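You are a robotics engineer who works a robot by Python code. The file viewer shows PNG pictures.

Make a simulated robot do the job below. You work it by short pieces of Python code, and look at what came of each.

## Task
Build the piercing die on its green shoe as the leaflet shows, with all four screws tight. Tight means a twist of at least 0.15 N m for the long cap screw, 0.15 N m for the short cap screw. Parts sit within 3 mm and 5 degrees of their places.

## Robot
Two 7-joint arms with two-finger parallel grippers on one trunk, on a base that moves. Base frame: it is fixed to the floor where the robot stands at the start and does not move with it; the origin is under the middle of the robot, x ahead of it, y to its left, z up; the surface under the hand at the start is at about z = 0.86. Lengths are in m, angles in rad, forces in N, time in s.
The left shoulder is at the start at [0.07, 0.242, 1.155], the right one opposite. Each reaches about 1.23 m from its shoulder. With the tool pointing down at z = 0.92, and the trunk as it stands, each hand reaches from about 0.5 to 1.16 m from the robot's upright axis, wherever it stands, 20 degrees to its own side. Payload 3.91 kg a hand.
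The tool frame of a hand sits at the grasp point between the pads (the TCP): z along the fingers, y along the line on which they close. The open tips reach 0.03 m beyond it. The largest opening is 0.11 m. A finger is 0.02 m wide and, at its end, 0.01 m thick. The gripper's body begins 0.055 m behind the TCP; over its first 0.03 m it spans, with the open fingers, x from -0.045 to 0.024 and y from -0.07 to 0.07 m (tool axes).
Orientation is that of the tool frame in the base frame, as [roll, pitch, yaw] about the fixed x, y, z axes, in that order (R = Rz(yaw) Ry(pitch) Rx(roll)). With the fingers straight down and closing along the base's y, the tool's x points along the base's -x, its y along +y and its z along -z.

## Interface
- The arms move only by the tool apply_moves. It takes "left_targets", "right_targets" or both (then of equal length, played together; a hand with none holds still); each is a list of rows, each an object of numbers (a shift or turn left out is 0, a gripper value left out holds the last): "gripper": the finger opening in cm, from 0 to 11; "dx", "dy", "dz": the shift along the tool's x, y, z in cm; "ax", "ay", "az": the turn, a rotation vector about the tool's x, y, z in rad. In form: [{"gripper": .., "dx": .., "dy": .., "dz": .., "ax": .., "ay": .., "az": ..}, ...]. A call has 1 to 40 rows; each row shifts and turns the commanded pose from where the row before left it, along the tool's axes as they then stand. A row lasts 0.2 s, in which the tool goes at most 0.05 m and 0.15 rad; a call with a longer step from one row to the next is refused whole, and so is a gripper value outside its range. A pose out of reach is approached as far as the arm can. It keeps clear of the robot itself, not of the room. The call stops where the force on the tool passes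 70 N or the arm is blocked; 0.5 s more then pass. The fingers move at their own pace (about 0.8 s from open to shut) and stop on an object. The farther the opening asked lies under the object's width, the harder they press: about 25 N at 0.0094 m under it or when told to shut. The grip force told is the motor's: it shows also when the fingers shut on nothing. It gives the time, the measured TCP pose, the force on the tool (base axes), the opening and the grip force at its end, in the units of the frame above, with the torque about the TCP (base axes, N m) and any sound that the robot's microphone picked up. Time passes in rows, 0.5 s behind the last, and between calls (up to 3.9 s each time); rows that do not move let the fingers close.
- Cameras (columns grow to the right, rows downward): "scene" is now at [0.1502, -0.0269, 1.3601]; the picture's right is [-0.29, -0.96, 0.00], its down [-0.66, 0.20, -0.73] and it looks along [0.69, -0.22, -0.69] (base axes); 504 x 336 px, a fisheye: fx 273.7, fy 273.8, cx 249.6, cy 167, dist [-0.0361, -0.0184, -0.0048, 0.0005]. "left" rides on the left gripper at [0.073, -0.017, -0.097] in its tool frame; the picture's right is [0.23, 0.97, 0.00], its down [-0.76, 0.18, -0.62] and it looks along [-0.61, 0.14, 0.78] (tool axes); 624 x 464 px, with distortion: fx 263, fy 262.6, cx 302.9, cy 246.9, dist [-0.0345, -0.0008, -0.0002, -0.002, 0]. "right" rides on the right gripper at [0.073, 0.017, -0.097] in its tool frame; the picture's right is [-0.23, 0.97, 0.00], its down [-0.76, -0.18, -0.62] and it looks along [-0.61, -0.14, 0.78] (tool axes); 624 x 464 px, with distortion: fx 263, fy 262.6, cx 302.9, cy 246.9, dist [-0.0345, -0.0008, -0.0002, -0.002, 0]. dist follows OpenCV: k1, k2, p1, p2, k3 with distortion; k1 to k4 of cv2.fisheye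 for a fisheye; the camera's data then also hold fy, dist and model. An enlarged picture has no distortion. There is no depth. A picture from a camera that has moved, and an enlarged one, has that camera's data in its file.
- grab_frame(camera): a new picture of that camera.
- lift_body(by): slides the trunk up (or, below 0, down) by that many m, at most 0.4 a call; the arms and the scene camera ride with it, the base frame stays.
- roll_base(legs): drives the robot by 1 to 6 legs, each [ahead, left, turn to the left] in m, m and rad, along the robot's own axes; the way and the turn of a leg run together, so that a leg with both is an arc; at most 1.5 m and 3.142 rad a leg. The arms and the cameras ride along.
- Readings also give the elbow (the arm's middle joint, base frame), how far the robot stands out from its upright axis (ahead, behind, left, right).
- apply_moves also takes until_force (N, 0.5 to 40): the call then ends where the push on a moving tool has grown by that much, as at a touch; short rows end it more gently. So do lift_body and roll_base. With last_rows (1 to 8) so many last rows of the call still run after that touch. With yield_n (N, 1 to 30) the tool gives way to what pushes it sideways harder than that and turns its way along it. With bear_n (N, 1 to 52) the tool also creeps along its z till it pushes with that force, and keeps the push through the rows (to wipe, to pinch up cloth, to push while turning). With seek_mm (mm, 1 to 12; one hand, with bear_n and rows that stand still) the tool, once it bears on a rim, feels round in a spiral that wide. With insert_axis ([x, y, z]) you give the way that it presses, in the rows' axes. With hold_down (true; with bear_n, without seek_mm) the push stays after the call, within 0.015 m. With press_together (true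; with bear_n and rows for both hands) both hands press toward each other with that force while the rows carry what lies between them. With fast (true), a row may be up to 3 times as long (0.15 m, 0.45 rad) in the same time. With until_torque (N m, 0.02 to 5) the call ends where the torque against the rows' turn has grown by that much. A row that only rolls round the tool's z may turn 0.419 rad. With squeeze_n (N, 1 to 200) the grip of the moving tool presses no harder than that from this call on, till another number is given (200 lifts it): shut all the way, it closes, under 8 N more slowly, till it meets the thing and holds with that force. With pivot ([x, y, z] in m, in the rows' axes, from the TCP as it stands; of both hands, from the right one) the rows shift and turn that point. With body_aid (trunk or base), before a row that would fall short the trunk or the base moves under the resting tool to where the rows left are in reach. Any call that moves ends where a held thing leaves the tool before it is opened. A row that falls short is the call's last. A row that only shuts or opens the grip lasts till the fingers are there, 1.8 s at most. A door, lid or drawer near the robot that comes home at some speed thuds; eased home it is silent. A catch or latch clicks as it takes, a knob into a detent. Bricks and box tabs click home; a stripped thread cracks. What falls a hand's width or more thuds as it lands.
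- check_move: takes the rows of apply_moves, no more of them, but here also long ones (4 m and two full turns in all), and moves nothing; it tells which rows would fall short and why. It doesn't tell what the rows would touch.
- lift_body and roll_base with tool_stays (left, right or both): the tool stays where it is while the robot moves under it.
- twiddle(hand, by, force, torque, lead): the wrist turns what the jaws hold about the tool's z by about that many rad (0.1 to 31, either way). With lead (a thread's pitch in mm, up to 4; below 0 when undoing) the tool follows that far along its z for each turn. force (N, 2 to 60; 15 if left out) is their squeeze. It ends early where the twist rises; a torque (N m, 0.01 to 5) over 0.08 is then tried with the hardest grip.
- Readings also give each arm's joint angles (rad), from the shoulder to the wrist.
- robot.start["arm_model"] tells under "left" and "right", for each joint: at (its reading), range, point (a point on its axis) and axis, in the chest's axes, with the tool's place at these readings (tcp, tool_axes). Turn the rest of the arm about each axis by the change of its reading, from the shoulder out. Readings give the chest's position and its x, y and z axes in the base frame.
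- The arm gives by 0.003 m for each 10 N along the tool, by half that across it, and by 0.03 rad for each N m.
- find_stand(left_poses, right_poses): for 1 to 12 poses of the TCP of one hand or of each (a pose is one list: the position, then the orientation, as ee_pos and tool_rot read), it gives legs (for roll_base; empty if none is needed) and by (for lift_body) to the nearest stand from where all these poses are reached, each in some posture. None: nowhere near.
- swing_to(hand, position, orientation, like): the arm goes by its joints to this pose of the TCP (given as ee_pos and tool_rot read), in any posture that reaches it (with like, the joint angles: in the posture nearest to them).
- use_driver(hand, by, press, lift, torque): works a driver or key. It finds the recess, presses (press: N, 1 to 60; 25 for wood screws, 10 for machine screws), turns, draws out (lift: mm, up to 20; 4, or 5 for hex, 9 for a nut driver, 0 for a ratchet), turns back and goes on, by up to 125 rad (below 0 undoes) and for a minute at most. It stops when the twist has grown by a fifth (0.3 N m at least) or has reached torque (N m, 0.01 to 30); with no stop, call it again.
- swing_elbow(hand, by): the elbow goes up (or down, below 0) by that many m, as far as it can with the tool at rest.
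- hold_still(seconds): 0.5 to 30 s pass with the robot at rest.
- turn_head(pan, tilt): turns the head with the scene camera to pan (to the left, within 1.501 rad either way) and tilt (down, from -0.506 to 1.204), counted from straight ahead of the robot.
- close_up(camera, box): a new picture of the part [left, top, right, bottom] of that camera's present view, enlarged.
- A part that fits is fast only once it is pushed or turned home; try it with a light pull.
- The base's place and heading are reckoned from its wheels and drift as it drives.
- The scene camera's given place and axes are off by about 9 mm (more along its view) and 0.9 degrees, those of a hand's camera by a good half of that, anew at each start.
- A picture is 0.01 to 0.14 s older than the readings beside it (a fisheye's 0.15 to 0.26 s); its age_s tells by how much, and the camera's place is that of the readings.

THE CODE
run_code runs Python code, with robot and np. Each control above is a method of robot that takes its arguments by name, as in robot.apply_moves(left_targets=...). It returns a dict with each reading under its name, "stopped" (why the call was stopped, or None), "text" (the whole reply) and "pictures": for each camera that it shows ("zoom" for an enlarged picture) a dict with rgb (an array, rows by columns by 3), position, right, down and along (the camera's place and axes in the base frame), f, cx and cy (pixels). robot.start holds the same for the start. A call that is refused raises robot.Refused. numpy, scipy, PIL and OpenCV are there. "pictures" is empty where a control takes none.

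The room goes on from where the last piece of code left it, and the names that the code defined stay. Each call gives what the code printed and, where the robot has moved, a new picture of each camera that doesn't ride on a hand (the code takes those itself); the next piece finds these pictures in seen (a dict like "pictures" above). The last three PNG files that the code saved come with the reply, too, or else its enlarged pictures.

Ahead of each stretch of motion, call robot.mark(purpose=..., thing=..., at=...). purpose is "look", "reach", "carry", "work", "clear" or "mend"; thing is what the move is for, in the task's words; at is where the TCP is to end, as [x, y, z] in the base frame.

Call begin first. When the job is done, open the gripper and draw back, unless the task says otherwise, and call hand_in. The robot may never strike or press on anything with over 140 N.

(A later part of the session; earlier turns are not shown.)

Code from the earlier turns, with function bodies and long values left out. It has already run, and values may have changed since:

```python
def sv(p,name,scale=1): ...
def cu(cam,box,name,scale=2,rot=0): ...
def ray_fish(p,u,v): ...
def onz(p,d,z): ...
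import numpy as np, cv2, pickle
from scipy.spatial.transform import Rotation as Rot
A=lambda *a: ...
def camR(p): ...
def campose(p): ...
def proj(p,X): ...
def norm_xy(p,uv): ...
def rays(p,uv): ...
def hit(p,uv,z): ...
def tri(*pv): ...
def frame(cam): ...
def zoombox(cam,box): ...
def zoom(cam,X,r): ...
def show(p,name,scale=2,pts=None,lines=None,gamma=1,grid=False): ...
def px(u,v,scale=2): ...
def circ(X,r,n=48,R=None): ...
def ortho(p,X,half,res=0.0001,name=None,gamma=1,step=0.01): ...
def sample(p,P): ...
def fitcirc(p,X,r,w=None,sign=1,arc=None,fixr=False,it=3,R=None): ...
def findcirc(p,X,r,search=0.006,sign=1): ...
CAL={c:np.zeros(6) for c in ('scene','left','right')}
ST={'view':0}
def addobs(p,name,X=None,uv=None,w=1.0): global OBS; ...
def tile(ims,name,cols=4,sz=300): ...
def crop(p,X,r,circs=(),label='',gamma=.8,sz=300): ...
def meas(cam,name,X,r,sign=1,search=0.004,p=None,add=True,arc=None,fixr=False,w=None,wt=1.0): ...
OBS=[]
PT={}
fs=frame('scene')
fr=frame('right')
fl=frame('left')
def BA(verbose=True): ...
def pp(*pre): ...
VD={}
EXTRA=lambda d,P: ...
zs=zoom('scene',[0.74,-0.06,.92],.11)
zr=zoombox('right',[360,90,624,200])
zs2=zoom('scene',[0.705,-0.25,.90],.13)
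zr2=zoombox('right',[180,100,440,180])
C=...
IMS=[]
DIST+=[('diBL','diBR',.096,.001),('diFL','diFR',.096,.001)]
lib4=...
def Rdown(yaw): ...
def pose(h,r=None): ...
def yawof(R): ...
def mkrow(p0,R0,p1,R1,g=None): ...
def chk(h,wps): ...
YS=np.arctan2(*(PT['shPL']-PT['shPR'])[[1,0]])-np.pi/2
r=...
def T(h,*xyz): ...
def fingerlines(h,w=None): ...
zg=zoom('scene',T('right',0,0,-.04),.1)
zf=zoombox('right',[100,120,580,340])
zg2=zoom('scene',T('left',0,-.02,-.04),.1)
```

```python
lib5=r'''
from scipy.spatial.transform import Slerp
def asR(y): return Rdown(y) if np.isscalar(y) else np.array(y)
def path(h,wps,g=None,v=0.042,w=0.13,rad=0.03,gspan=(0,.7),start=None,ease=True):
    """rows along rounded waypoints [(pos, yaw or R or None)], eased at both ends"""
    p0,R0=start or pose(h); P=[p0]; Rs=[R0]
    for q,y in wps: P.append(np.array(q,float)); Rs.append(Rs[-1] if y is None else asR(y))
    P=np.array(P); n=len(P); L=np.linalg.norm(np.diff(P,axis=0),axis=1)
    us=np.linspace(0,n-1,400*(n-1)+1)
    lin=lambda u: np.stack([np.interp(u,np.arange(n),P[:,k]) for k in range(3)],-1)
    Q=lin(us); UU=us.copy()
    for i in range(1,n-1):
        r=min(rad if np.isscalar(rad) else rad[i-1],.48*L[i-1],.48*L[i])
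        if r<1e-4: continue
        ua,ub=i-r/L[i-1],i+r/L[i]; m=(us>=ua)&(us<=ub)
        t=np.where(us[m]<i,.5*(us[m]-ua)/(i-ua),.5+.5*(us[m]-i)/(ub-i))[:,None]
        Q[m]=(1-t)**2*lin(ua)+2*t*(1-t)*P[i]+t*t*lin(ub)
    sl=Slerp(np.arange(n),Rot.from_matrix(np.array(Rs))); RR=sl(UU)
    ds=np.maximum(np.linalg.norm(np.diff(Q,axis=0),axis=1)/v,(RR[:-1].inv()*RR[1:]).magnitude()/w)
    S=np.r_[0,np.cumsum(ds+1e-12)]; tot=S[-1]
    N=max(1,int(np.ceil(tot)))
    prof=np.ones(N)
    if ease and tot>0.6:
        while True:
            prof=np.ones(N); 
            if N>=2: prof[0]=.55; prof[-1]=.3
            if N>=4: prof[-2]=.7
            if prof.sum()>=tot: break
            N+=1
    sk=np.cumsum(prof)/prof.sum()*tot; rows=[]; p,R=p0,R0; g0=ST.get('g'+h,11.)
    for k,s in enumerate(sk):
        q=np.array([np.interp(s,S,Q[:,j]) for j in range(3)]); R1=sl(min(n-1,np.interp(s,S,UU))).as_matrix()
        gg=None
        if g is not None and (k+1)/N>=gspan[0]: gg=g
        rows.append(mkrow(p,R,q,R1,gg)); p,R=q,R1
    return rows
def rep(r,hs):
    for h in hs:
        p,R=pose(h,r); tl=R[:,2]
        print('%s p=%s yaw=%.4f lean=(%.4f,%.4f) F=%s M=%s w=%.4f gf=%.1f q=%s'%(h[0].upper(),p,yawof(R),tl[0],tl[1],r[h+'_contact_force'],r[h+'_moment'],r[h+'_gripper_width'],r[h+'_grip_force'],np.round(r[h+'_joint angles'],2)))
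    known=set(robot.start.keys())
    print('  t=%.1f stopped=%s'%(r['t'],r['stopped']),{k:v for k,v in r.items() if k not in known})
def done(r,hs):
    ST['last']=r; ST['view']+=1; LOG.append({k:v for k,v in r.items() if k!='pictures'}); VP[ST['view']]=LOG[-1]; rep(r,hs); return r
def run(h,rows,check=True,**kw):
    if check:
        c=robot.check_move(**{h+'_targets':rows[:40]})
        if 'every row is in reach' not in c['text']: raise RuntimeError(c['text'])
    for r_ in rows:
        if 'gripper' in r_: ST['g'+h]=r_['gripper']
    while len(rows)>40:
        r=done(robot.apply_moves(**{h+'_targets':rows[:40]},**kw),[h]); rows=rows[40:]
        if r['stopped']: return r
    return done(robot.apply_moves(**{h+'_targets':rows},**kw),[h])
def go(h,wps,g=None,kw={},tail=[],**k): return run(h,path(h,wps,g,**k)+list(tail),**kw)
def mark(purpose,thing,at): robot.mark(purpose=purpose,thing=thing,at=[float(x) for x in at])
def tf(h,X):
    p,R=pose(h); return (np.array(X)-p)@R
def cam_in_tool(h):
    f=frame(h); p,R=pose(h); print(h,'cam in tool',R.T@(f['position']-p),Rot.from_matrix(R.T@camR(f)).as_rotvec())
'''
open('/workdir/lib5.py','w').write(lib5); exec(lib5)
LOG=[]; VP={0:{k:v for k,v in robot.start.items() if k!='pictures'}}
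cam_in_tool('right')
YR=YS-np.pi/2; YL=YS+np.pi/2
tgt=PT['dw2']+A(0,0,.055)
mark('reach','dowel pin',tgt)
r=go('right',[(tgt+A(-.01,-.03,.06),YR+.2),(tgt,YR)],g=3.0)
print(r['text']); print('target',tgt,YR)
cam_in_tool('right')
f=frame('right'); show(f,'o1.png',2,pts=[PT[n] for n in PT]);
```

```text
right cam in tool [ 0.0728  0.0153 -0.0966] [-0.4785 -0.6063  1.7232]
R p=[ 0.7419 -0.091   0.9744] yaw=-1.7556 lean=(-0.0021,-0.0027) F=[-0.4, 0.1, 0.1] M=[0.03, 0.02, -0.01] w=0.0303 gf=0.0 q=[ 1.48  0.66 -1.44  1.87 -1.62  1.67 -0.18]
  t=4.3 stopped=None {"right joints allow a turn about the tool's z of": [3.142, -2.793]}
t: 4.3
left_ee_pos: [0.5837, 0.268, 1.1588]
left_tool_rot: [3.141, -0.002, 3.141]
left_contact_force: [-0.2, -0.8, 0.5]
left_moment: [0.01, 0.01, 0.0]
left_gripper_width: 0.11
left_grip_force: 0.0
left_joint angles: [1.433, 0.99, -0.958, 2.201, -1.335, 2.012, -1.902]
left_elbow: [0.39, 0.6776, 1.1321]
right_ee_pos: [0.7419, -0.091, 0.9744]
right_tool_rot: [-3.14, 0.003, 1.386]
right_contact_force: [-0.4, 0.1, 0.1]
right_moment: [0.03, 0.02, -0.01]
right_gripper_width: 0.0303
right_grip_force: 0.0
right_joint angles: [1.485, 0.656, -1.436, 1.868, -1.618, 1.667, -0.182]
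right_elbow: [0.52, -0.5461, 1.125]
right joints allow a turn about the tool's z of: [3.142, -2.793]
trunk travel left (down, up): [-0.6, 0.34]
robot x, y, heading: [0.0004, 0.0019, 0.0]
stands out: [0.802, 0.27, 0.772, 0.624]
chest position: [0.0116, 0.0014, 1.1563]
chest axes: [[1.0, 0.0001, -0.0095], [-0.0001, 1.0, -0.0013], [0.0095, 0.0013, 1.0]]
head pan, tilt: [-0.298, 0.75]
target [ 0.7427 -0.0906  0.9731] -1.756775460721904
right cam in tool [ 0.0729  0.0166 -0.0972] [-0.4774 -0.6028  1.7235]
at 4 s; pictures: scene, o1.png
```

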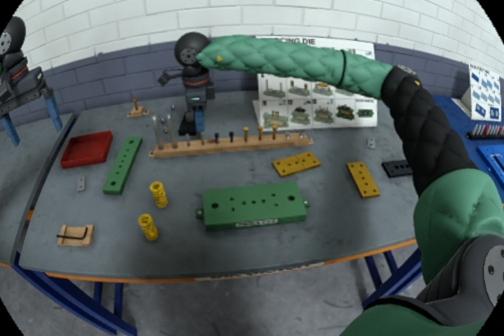

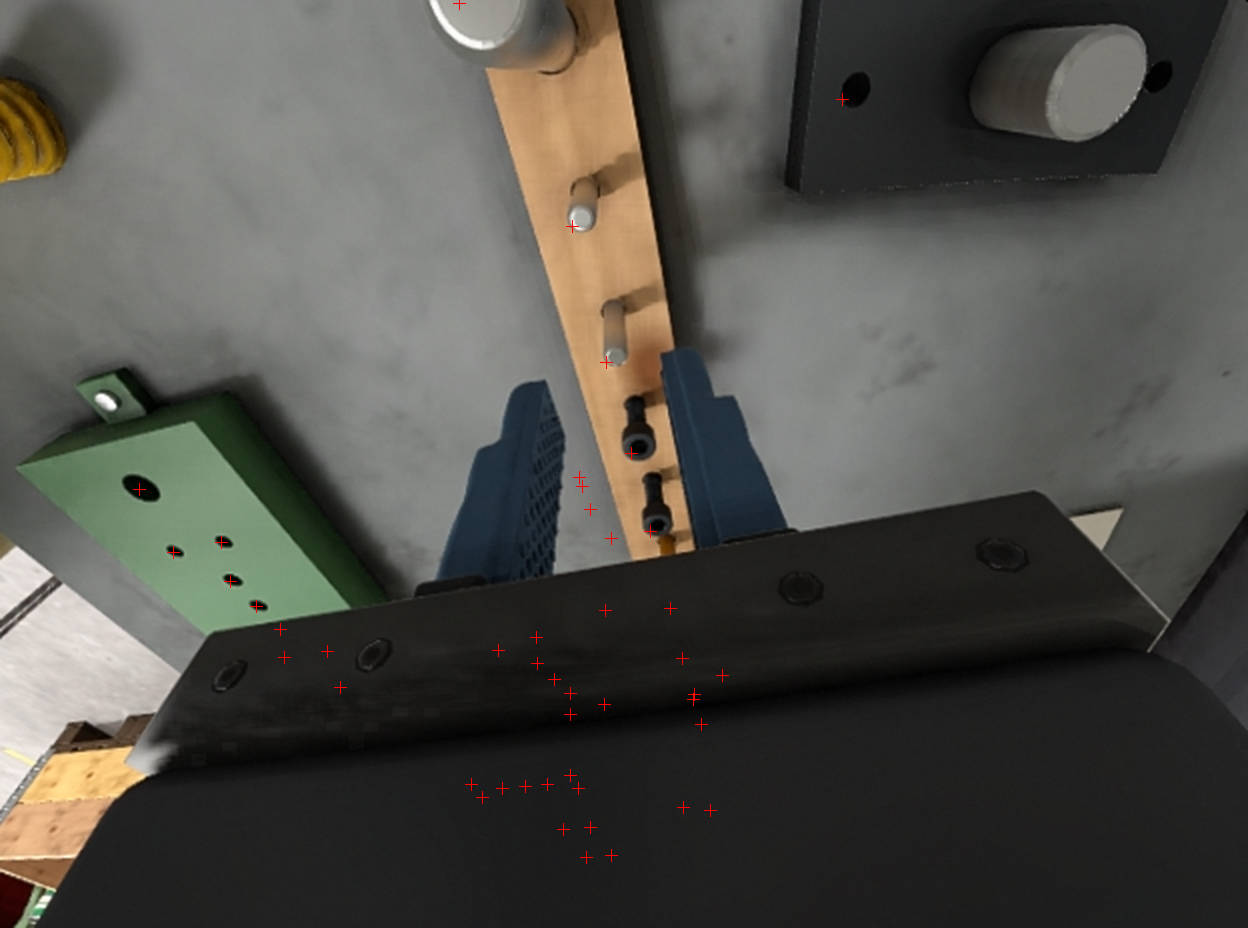

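```python
cam_in_tool('left')
f2=frame('left'); print(f2['position']-fl['position'], Rot.from_matrix(camR(fl).T@camR(f2)).as_rotvec())
f3=frame('scene'); print(f3['position']-fs['position'], Rot.from_matrix(camR(fs).T@camR(f3)).as_rotvec())
for i in range(3): print(frame('right')['position'], frame('right')['along'])
for n,r_ in dict(tp1=.0084,tp4=.0044,tp7=.0084,sL1=.0044,spr1=.0088).items(): meas('left',n,PT[n],r_,search=.002)
for n,r_ in dict(shPL=.0082,shBL=.0042,shFL=.0042,shC1=.0049,shC2=.0049,kh1=.0044).items(): meas('right',n,PT[n],r_,search=.006)
for n,r_ in dict(shPL=.0082,shPR=.0082,shBL=.0042,shFR=.0042,tp1=.0084,tp7=.0084,ck6=.0042,ck1=.0042,st7=.0042,sL1=.0044).items(): meas('scene',n,PT[n],r_,search=.002)
tile(IMS,'t1.png',7,170); IMS=[]
z=zoombox('right',[240,80,380,280]); show(z,'o1.png',2,lines=fingerlines('right'))
zz=zoombox('scene',[250,28,385,135]); show(zz,'o2.png',2);
```

```text
left cam in tool [ 0.0737 -0.0174 -0.0968] [-0.5656 -0.4504  1.2852]
[-0.0001 -0.0008  0.    ] [ 0.0022 -0.0022 -0.0014]
[0.0009 0.0014 0.0018] [-0.0003  0.0008 -0.0009]
[ 0.7718 -0.0221  1.0714] [-0.2528 -0.5721 -0.7803]
[ 0.7718 -0.0221  1.0714] [-0.2528 -0.5721 -0.7803]
[ 0.7718 -0.0221  1.0714] [-0.2528 -0.5721 -0.7803]
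left   tp1      [0.6675 0.174  0.8756] d=16.74 e=0.040 vs PT [-0.12 -2.68  0.  ]
left   tp4      [0.7503 0.1474 0.8756] d=8.67 e=0.036 vs PT [ 0.01 -2.78  0.  ]
left   tp7      [0.8328 0.1209 0.8756] d=16.63 e=0.055 vs PT [ 0.09 -2.86  0.  ]
left   sL1      [0.6963 0.2864 0.8651] d=8.71 e=0.024 vs PT [-0.09 -2.64  0.  ]
left   spr1     [0.5804 0.0469 0.9181] d=17.57 e=0.034 vs PT [-0.18 -2.89  0.  ]
right  shPL     [ 0.5151 -0.0726  0.8858] d=16.35 e=0.025 vs PT [ 1.43 -0.14  0.  ]
right  shBL     [ 0.5228 -0.1137  0.8858] d=8.51 e=0.017 vs PT [ 1.6  -0.19  0.  ]
right  shFL     [ 0.4932 -0.1083  0.8858] d=8.53 e=0.017 vs PT [ 1.43 -0.31  0.  ]
right  shC1     [ 0.5032 -0.1366  0.8858] d=9.91 e=0.023 vs PT [ 1.57 -0.27  0.  ]
right  shC2     [ 0.4993 -0.1582  0.8858] d=9.90 e=0.022 vs PT [ 1.71 -0.23  0.  ]
right  kh1      [ 0.8409 -0.0573  0.8767] d=8.86 e=0.062 vs PT [4.35 0.58 0.  ]
scene  shPL     [ 0.5136 -0.0726  0.8858] d=16.22 e=0.041 vs PT [-0.09 -0.17  0.  ]
scene  shPR     [ 0.4814 -0.2436  0.8858] d=16.21 e=0.039 vs PT [-0.09 -0.11  0.  ]
scene  shBL     [ 0.5211 -0.1137  0.8858] d=8.33 e=0.058 vs PT [-0.07 -0.13  0.  ]
scene  shFR     [ 0.4739 -0.2025  0.8858] d=8.39 e=0.042 vs PT [-0.06 -0.14  0.  ]
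scene  tp1      [0.6677 0.1764 0.8756] d=16.53 e=0.071 vs PT [ 0.08 -0.24  0.  ]
scene  tp7      [0.8328 0.1237 0.8756] d=16.43 e=0.120 vs PT [ 0.1  -0.12  0.  ]
scene  ck6      [ 0.6141 -0.2686  0.868 ] d=8.31 e=0.057 vs PT [-0.01 -0.21  0.  ]
scene  ck1      [ 0.5905 -0.3663  0.868 ] d=8.23 e=0.070 vs PT [-0.05 -0.11  0.  ]
scene  st7      [ 0.4475 -0.446   0.868 ] d=8.40 e=0.062 vs PT [-0.02 -0.14  0.  ]
scene  sL1      [0.6965 0.2888 0.8651] d=8.60 e=0.118 vs PT [ 0.16 -0.16  0.  ]
at 4 s; pictures: t1.png, o1.png, o2.png
```

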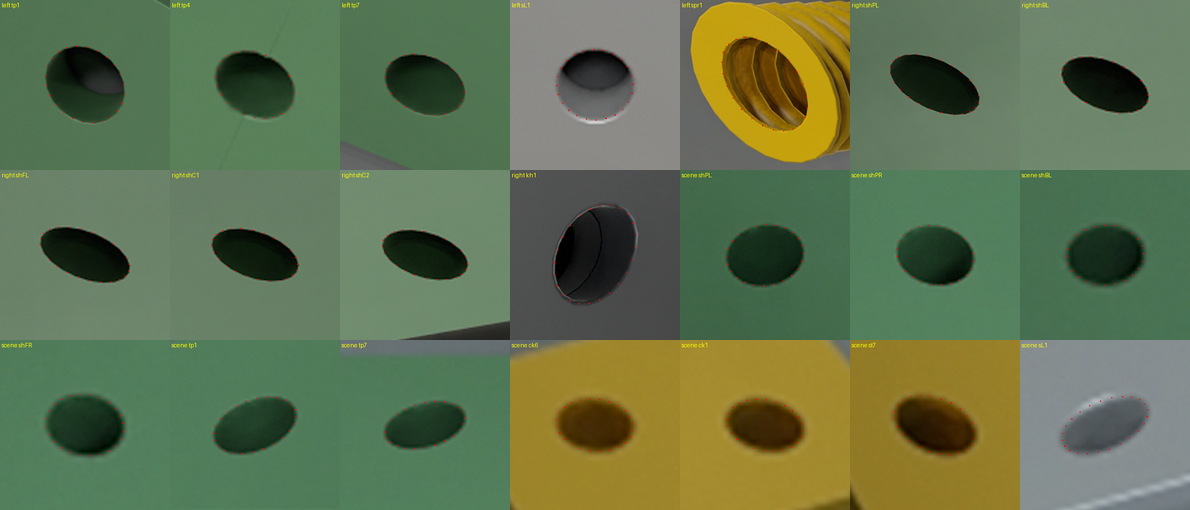

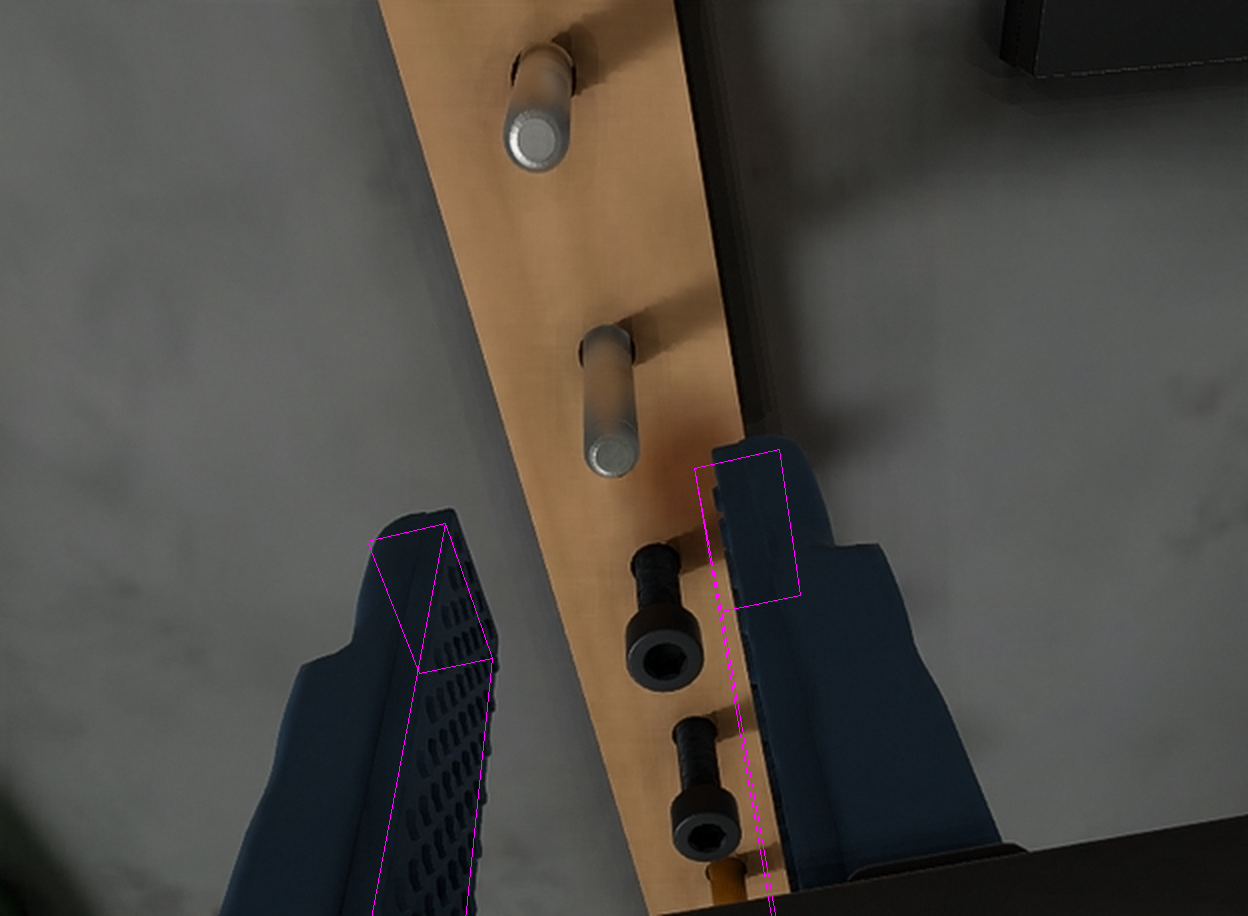

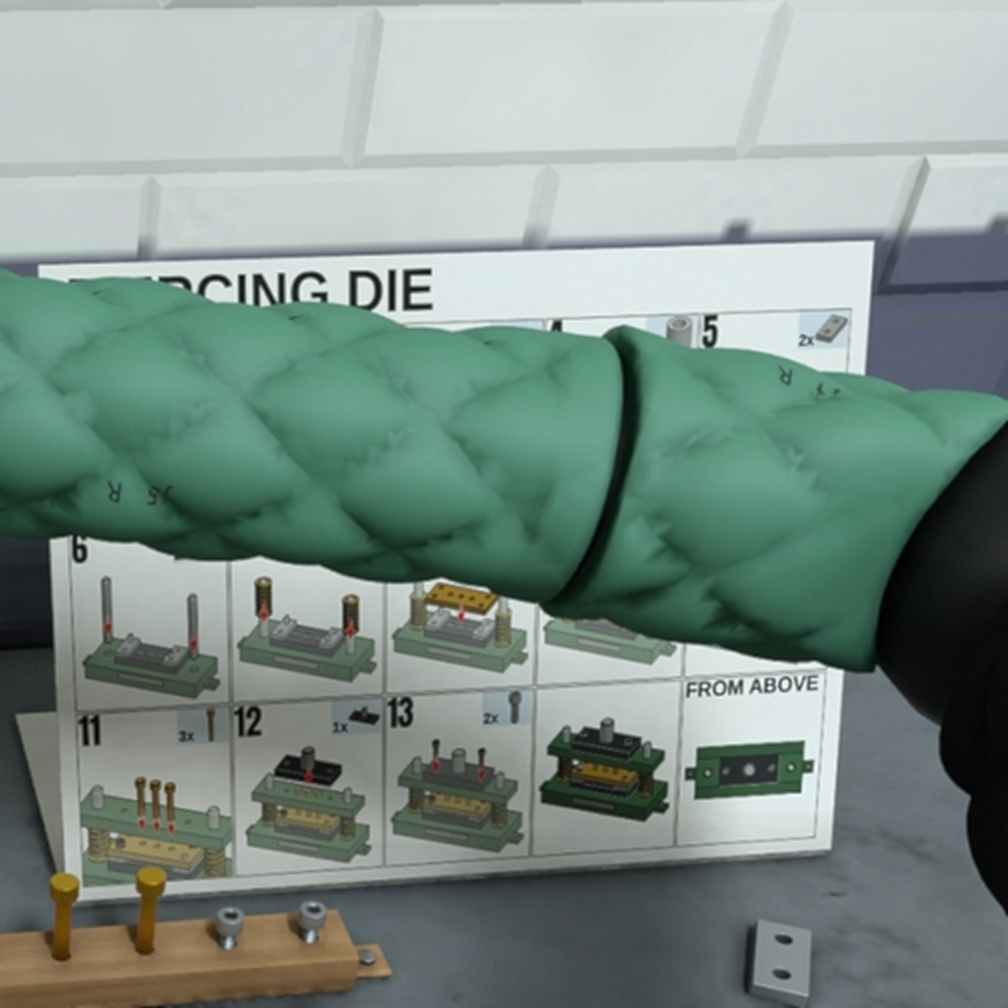

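```python
lib6=r'''
def _orth(M):
    U,_,V=np.linalg.svd(M); return U@V
MNT={'right':(A(.073,.0167,-.0968),_orth(np.array([[-.2286,-.7604,-.6079],[.9735,-.1778,-.1435],[0,-.6247,.7809]]))),
     'left':(A(.073,-.0167,-.0968),_orth(np.array([[.2286,-.7604,-.6079],[.9735,.1778,.1435],[0,-.6247,.7809]])))}
def rawpose(h,r): return np.array(r[h+'_ee_pos'],float),Rot.from_euler('xyz',r[h+'_tool_rot']).as_matrix()
def fuse(h,view,c,Rc):
    m,M=MNT[h]; p,R=rawpose(h,VP[view]); Rt=Rc@M.T; Rf=_orth(R+Rt)
    FP[(h,view)]=((p+(c-Rf@m))/2,Rf); return FP[(h,view)]
def fused(h):
    k=(h,ST['view'])
    if k not in FP:
        q=robot.grab_frame(camera=h)['pictures'][h]; fuse(h,ST['view'],np.array(q['position']),camR(q))
    return FP[k]
def _fix(p,cam):
    p['cam']=cam; p['view']=ST['view']
    if cam!='scene':
        if (cam,ST['view']) not in FP: fuse(cam,ST['view'],np.array(p['position']),camR(p))
        t,R=FP[(cam,ST['view'])]; m,M=MNT[cam]; p['position']=t+R@m; p['right'],p['down'],p['along']=(R@M).T
    return p
def frame(cam): return _fix(dict(robot.grab_frame(camera=cam)['pictures'][cam]),cam)
def zoombox(cam,box): return _fix(dict(robot.close_up(camera=cam,box=[int(round(b)) for b in box])['pictures']['zoom']),cam)
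def campose(p):
    d=CAL[p['cam']]+VD.get((p['cam'],p['view']),0); R0=camR(p)
    return np.asarray(p['position'])+R0@d[:3], R0@Rot.from_rotvec(d[3:]).as_matrix()
def camtool(h,d=None):
    m,M=MNT[h]; d=CAL[h] if d is None else d; return m+M@d[:3], M@Rot.from_rotvec(d[3:]).as_matrix()
def pose(h,r=None):
    if r is not None: return rawpose(h,r)
    t,R=fused(h); m,M=MNT[h]; d=CAL[h]+VD.get((h,ST['view']),0)
    c=t+R@m+R@M@d[:3]; Rc=R@M@Rot.from_rotvec(d[3:]).as_matrix(); mc,Mc=camtool(h)
    Rt=Rc@Mc.T; return c-Rt@mc,Rt
'''
open('/workdir/lib6.py','w').write(lib6); FP={}; exec(lib6)
for o in OBS:
    if o['cam']!='scene':
        k=(o['cam'],o['view'])
        if k not in FP: fuse(o['cam'],o['view'],o['pos'],o['R'])
        t,R=FP[k]; m,M=MNT[o['cam']]; o['pos']=t+R@m; o['R']=R@M
VSIG={'scene':[.0002]*3+[.0003]*3,'left':[.0005]*3+[.0015]*3,'right':[.0005]*3+[.0015]*3}
z=zoombox('right',[240,80,380,280])
for n,(u,v) in dict(dw1=(535,142),dw2=(611,457),hL1=(663,661),hL2=(706,838)).items(): addobs(z,n,uv=px(u,v),w=.4)
BA(); pp('dw','sh','tb','po','kh')
print(pose('right'))
za=zoombox('right',[245,165,360,240]); show(za,'o1.png',2,lines=fingerlines('right'),gamma=.5)
zb=zoombox('left',[150,150,230,220]); show(zb,'o2.png',2,lines=fingerlines('left'),gamma=.8)
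zc=zoombox('left',[365,200,445,270]); show(zc,'o3.png',2,lines=fingerlines('left'),gamma=.8);
```

```text
scene mm [  1.47   3.23 -13.47] mrad [-12.94  20.38   9.07] sd [2.66 2.17 2.68 1.67 2.96 2.73]
left mm [-0.09 -0.25  2.99] mrad [ 3.19  7.26 -9.24] sd [1.85 2.27 2.47 2.78 3.14 3.51]
right mm [-1.07  3.62  0.16] mrad [-8.45  2.52  8.59] sd [0.85 1.65 2.01 1.93 2.77 3.26]
cost 38.4 n 117 rms mm 0.159 worst [('scene', 0, 'hL2', np.float64(0.83)), ('left', 0, 'hL1', np.float64(0.64)), ('scene', 0, 'po1', np.float64(0.58)), ('scene', 0, 'kh1', np.float64(0.5)), ('scene', 0, 'hL1', np.float64(0.49))]
dw1     [ 0.7518 -0.0508  0.9179] [0.8  0.7  2.49]
dw2     [ 0.7441 -0.0909  0.9179] [0.72 0.64 2.49]
kh1     [ 0.8398 -0.0587  0.8754] [0.85 0.74 2.63]
po1     [0.767  0.029  0.9867] [1.06 0.9  2.46]
po2     [ 0.7597 -0.0102  0.9867] [0.89 0.8  2.46]
shBL    [ 0.5212 -0.1137  0.8866] [1.12 1.15 2.51]
shBR    [ 0.5034 -0.2079  0.8866] [1.14 1.21 2.51]
shC1    [ 0.5017 -0.1365  0.8866] [1.14 1.2  2.51]
shC2    [ 0.4976 -0.1581  0.8866] [1.14 1.21 2.51]
shC3    [ 0.4935 -0.1797  0.8866] [1.16 1.24 2.51]
shFL    [ 0.4918 -0.1082  0.8866] [1.21 1.25 2.51]
shFR    [ 0.474  -0.2024  0.8866] [1.18 1.3  2.51]
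shPL    [ 0.5138 -0.0726  0.8866] [1.2  1.2  2.51]
shPR    [ 0.4815 -0.2435  0.8866] [1.18 1.3  2.51]
tb1     [0.9308 0.0732 0.8576] [1.69 1.44 2.68]
(array([ 0.7418, -0.091 ,  0.9747]), array([[ 0.184 ,  0.9829, -0.0016],
       [ 0.9829, -0.184 , -0.0017],
       [-0.002 , -0.0013, -1.    ]]))
at 4 s; pictures: o1.png, o2.png, o3.png
```

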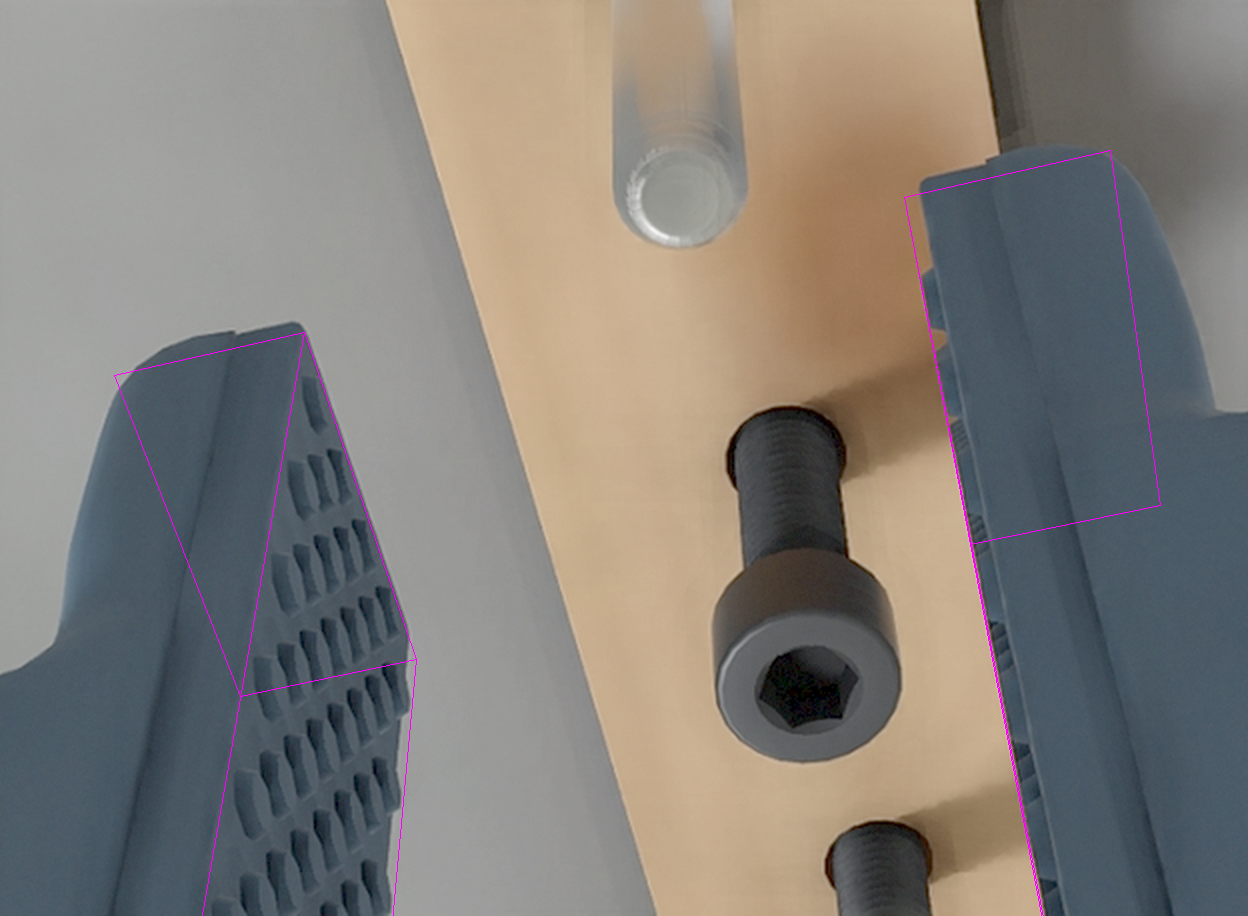

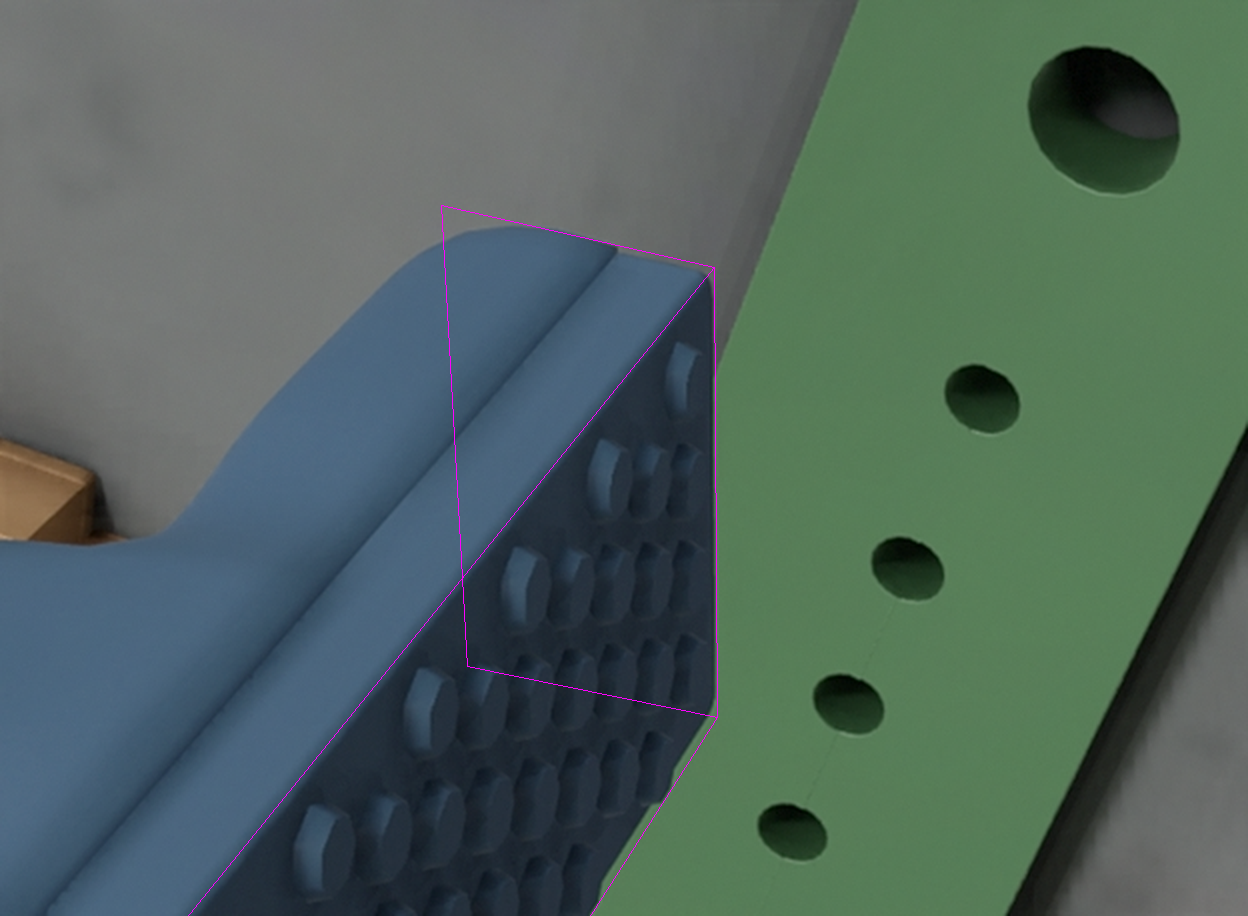

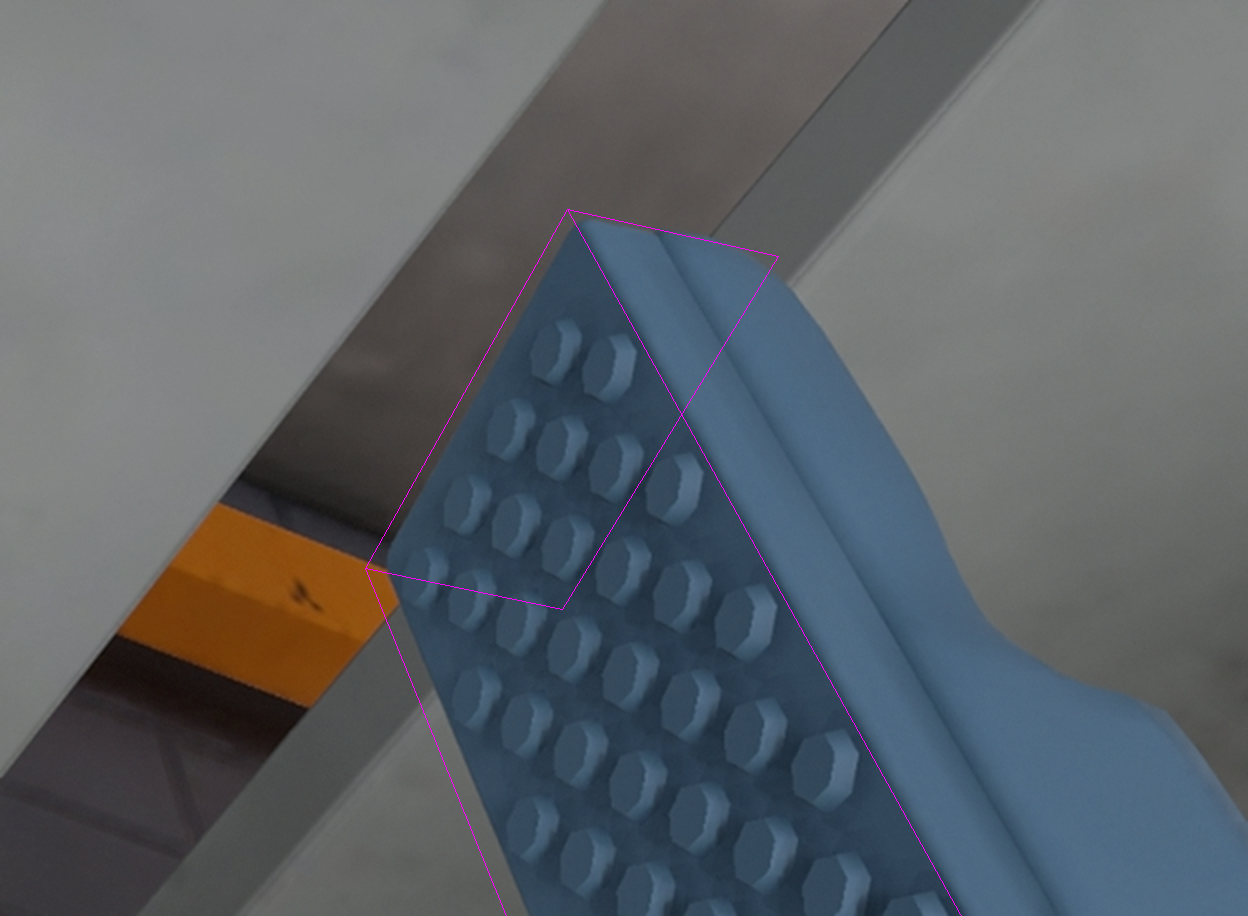

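```python
FOBS=[]
def addf(p,uv,sx,sy,w,s=.00025): FOBS.append((p['cam'],norm_xy(p,uv)[0],A(sx*.0099,sy*(w/2+.0005),.0298),s))
addf(za,px(303,321),1,-1,.0303); addf(za,px(919,180),1,1,.0303); addf(za,px(409,642),-1,-1,.0303,.0005)
addf(zb,px(711,273),1,-1,.11); addf(zb,px(714,708),-1,-1,.11,.0004); addf(zc,px(581,217),1,1,.11); addf(zc,px(386,555),-1,1,.11,.0004)
addf(zf,px(273,400),1,-1,.11,.0005); addf(zf,px(778,286),1,1,.11,.0005)
def EXTRA(d,P):
    out=[]
    for h,xy,X,s in FOBS:
        m,M=camtool(h,d[1 if h=='left' else 2]); Y=M.T@(X-m); out+=list((Y[:2]-xy*Y[2])/s)
    return out
addobs(za,'dw2',uv=px(682,201),w=.7); addobs(za,'hL1',uv=px(808,688),w=.7)
BA(); pp('dw','shC2','tb','po'); print(np.round(EXTRA(np.array([CAL[c] for c in ('scene','left','right')]),None),1))
X=hit(za,px(682,201),PT['dw2'][2]); print(X,tf('right',X))
show(za,'o1.png',2,lines=fingerlines('right')+[circ(X,.004),circ(X-A(0,0,.04),.004)],gamma=.5);
```

```text
scene mm [  1.55   2.63 -13.85] mrad [-12.55  20.69   8.94] sd [1.23 1.12 0.87 1.53 1.62 1.28]
left mm [-0.26 -0.14  2.49] mrad [ 2.69  6.42 -9.58] sd [0.34 0.38 0.36 2.4  1.83 1.5 ]
right mm [-1.31  4.54 -0.42] mrad [-8.74  2.52  8.31] sd [0.3  0.33 0.58 1.88 1.86 1.85]
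cost 44.0 n 117 rms mm 0.157 worst [('scene', 0, 'hL2', np.float64(0.87)), ('left', 0, 'hL1', np.float64(0.58)), ('scene', 0, 'po1', np.float64(0.57)), ('scene', 0, 'hL1', np.float64(0.4)), ('scene', 0, 'pu1', np.float64(0.38))]
dw1     [ 0.7516 -0.0511  0.9191] [0.47 0.39 0.71]
dw2     [ 0.7441 -0.0914  0.9191] [0.45 0.41 0.71]
po1     [0.7669 0.0286 0.9878] [0.56 0.47 0.67]
po2     [ 0.7597 -0.0106  0.9878] [0.48 0.43 0.67]
shC2    [ 0.4976 -0.1584  0.8877] [0.57 0.56 0.79]
tb1     [0.9305 0.0727 0.8588] [1.31 1.04 1.38]
[-0.4  0.1  0.   0.3  0.3  0.3  0.3 -0.8  0.2  0.5  0.  -0.6 -0.6  1.6  0.1 -0.3 -0.1 -0.3]
[ 0.7441 -0.0915  0.9191] [0.0001 0.0022 0.0555]
at 4 s; pictures: o1.png
```

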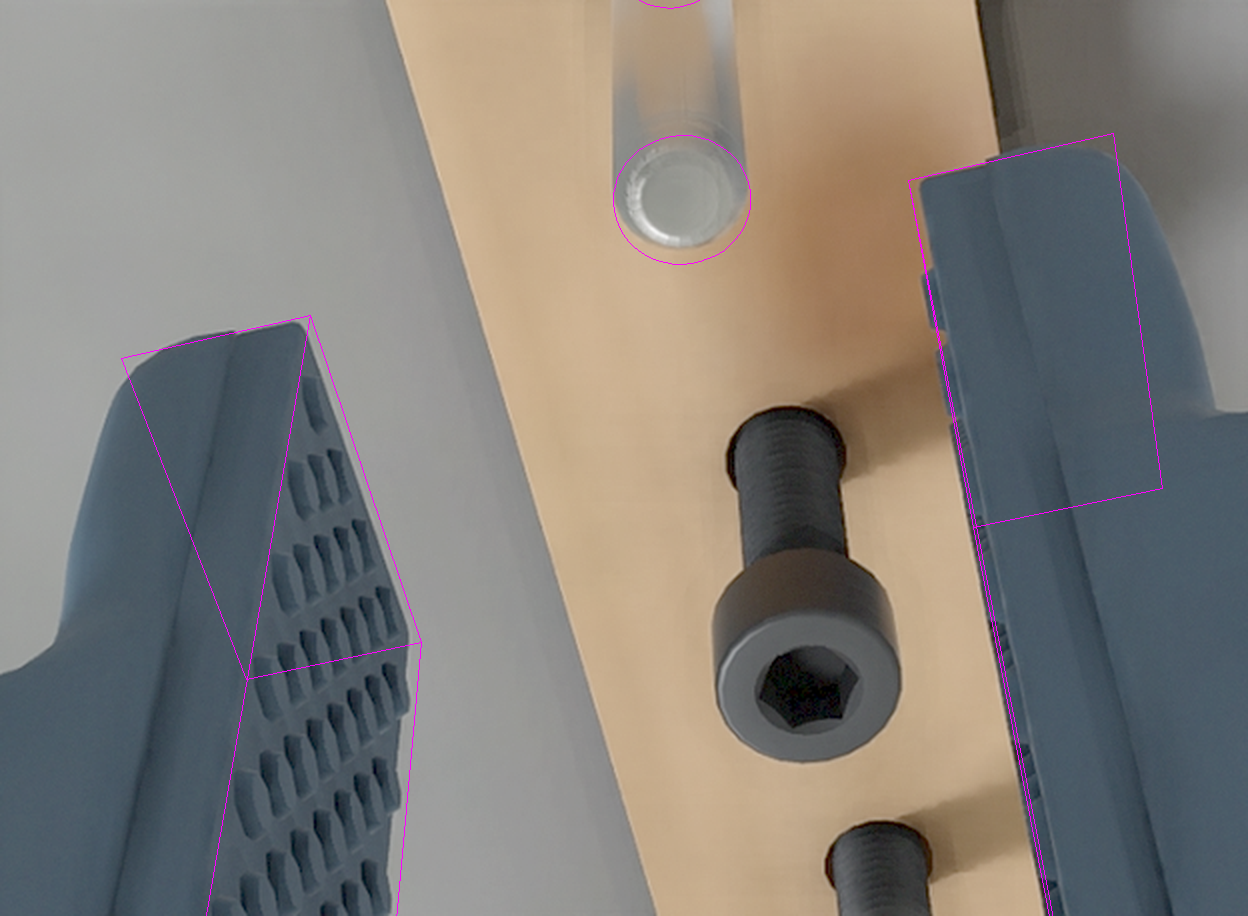

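```python
G=PT['dw2']+A(0,0,.010)
mark('reach','dowel pin',G)
r=go('right',[(G+A(0,0,.025),YR),(G,YR)],v=.02,tail=[{'gripper':0}])
print('target',G,'pose',pose('right')[0])
za=zoom('right',PT['dw2']-A(0,0,.02),.03); show(za,'o1.png',2,lines=fingerlines('right')+[circ(PT['dw2'],.004),circ(PT['dw2']-A(0,0,.04),.004)],gamma=.6)
zs=zoom('scene',PT['dw2']+A(0,0.02,.03),.08); show(zs,'o2.png',2);
```

```text
R p=[ 0.7443 -0.0917  0.929 ] yaw=-1.7556 lean=(0.0059,-0.0042) F=[1.1, -0.8, 0.7] M=[-0.01, -0.04, -0.01] w=0.0062 gf=25.0 q=[ 1.44  0.66 -1.46  1.87 -1.68  1.62 -0.19]
  t=6.1 stopped=None {"right joints allow a turn about the tool's z of": [3.142, -2.793]}
target [ 0.7441 -0.0914  0.9291] pose [ 0.7441 -0.0924  0.9291]
at 6 s; pictures: scene, o1.png, o2.png
```

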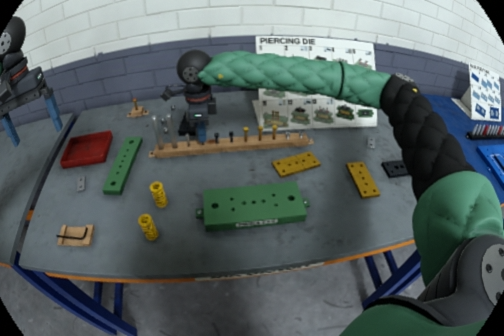

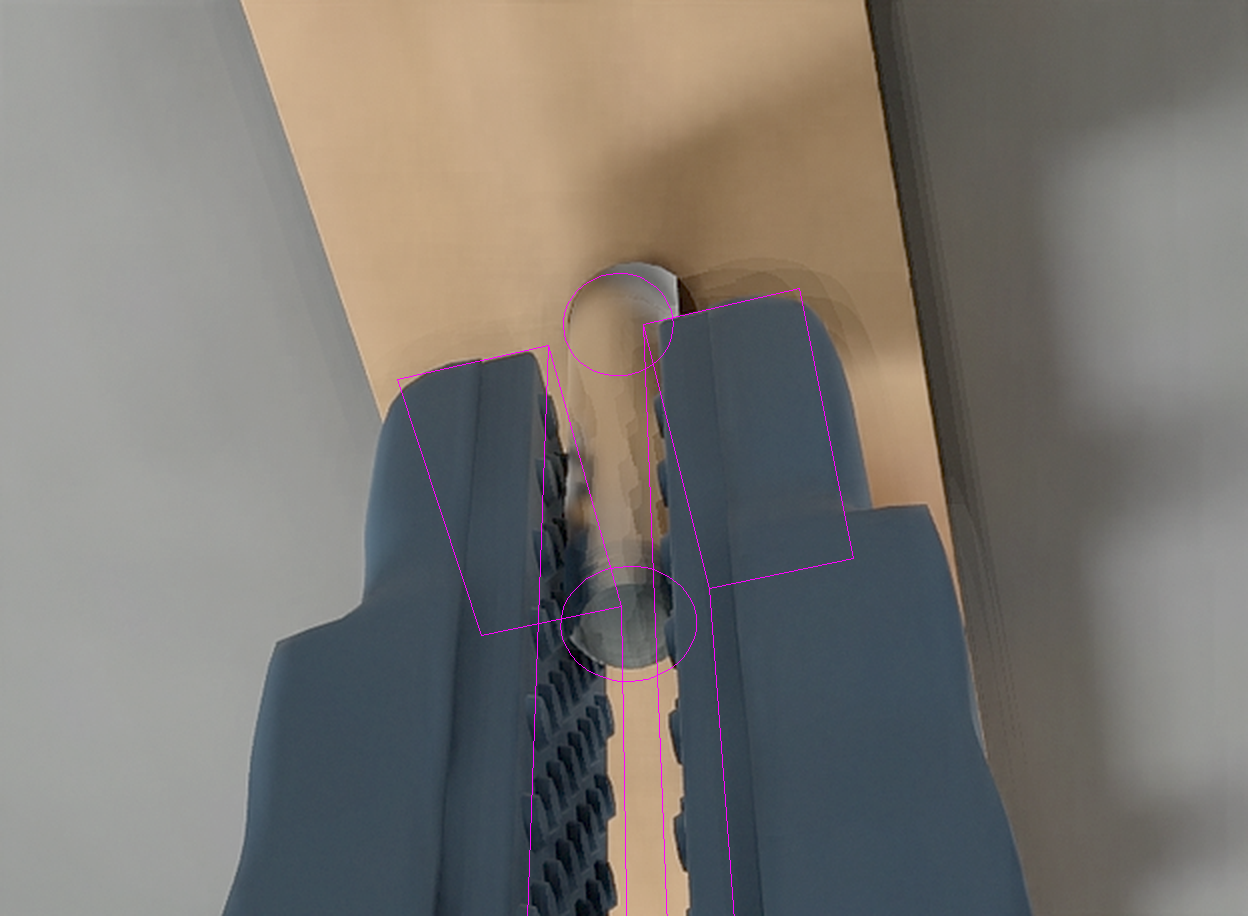

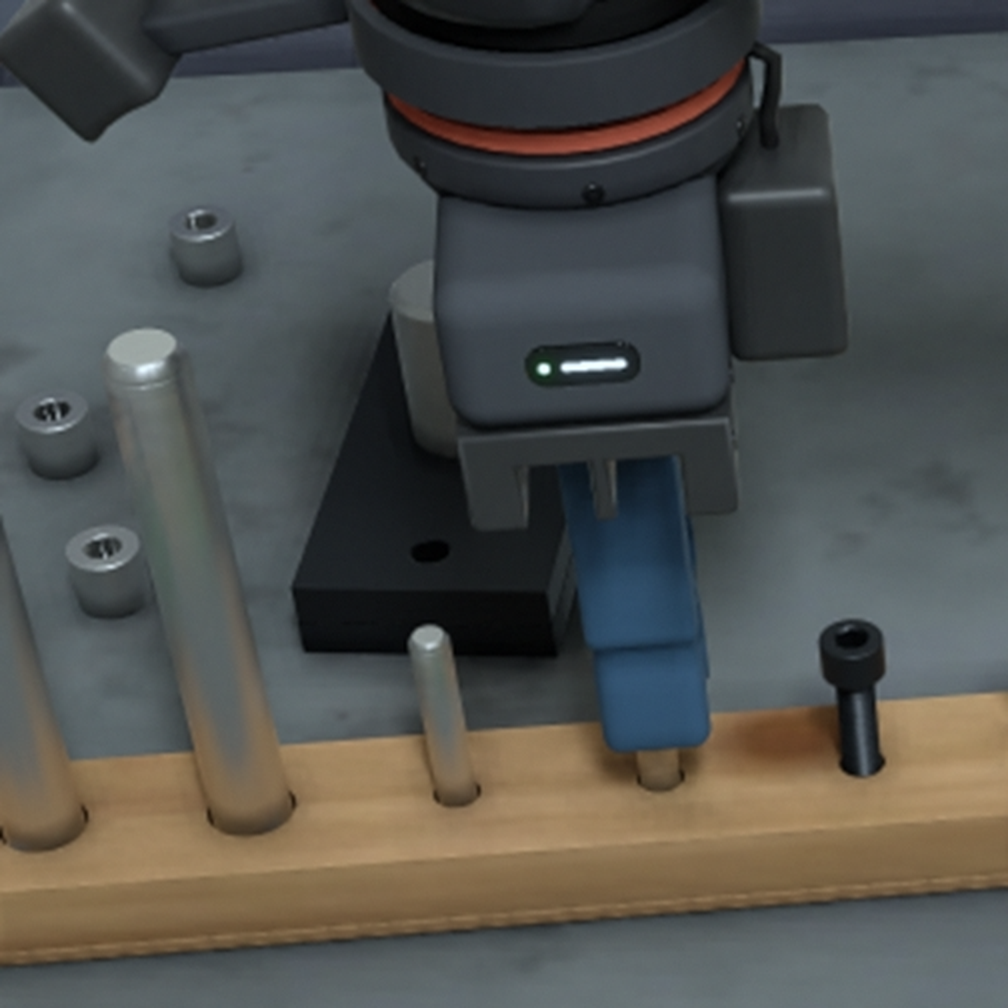

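```python
def noise(h):
    q=robot.grab_frame(camera=h)['pictures'][h]; m,M=MNT[h]; Rt=camR(q)@M.T; pt=q['position']-Rt@m
    p,R=rawpose(h,ST['last']); pb,Rb=pose(h)
    print('  noise vs best: reading',((p-pb)*1000).round(1),(Rot.from_matrix(R@Rb.T).as_rotvec()*1000).round(1),'picture',((pt-pb)*1000).round(1),(Rot.from_matrix(Rt@Rb.T).as_rotvec()*1000).round(1),'best lean',(Rb[:2,2]*1000).round(1),'yaw %.4f'%yawof(Rb))
for n,r_ in dict(shPL=.0082,shBL=.0042,shFL=.0042,kh1=.0044).items():
    try: meas('right',n,PT[n],r_,search=.003)
    except Exception as e: print(n,e)
tile(IMS,'t1.png',7,170); IMS=[]
noise('right')
p0=pose('right')[0]
H=PT['shFR']+A(0,0,.015+.067)
mark('carry','dowel pin',PT['shFR']+A(0,0,.045))
r=go('right',[(p0+A(0,0,.06),None),(H+A(0.02,0.01,.02),YR),(H,YR)],rad=[.025,.015])
f=frame('right'); show(f,'o1.png',2,pts=[PT[n] for n in PT if n[:2]=='sh']);
```

```text
right  shPL     [ 0.5148 -0.0736  0.8877] d=16.31 e=0.026 vs PT [ 0.99 -0.65  0.  ]
right  shBL     [ 0.5224 -0.1146  0.8877] d=8.49 e=0.020 vs PT [ 1.17 -0.64  0.  ]
right  shFL     [ 0.4929 -0.1091  0.8877] d=8.51 e=0.021 vs PT [ 1.12 -0.64  0.  ]
right  kh1      [ 0.8406 -0.0592  0.8768] d=8.85 e=0.047 vs PT [ 1.23 -0.22  0.  ]
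  noise vs best: reading [ 0.2  0.7 -0.1] [-0.5  0.5 -1.1] picture [-0.1 -0.7  0.1] [ 0.5 -0.5  1.1] best lean [ 6.4 -3.7] yaw -1.7545
R p=[ 0.475  -0.2012  0.968 ] yaw=-1.7616 lean=(-0.0027,-0.0005) F=[-0.1, -0.4, -1.1] M=[0.02, 0.01, -0.02] w=0.0062 gf=25.1 q=[ 1.43  1.04 -1.41  2.5  -1.59  1.65  0.07]
  t=8.7 stopped=None {"right joints allow a turn about the tool's z of": [2.793, -2.967]}
at 9 s; pictures: scene, t1.png, o1.png
```

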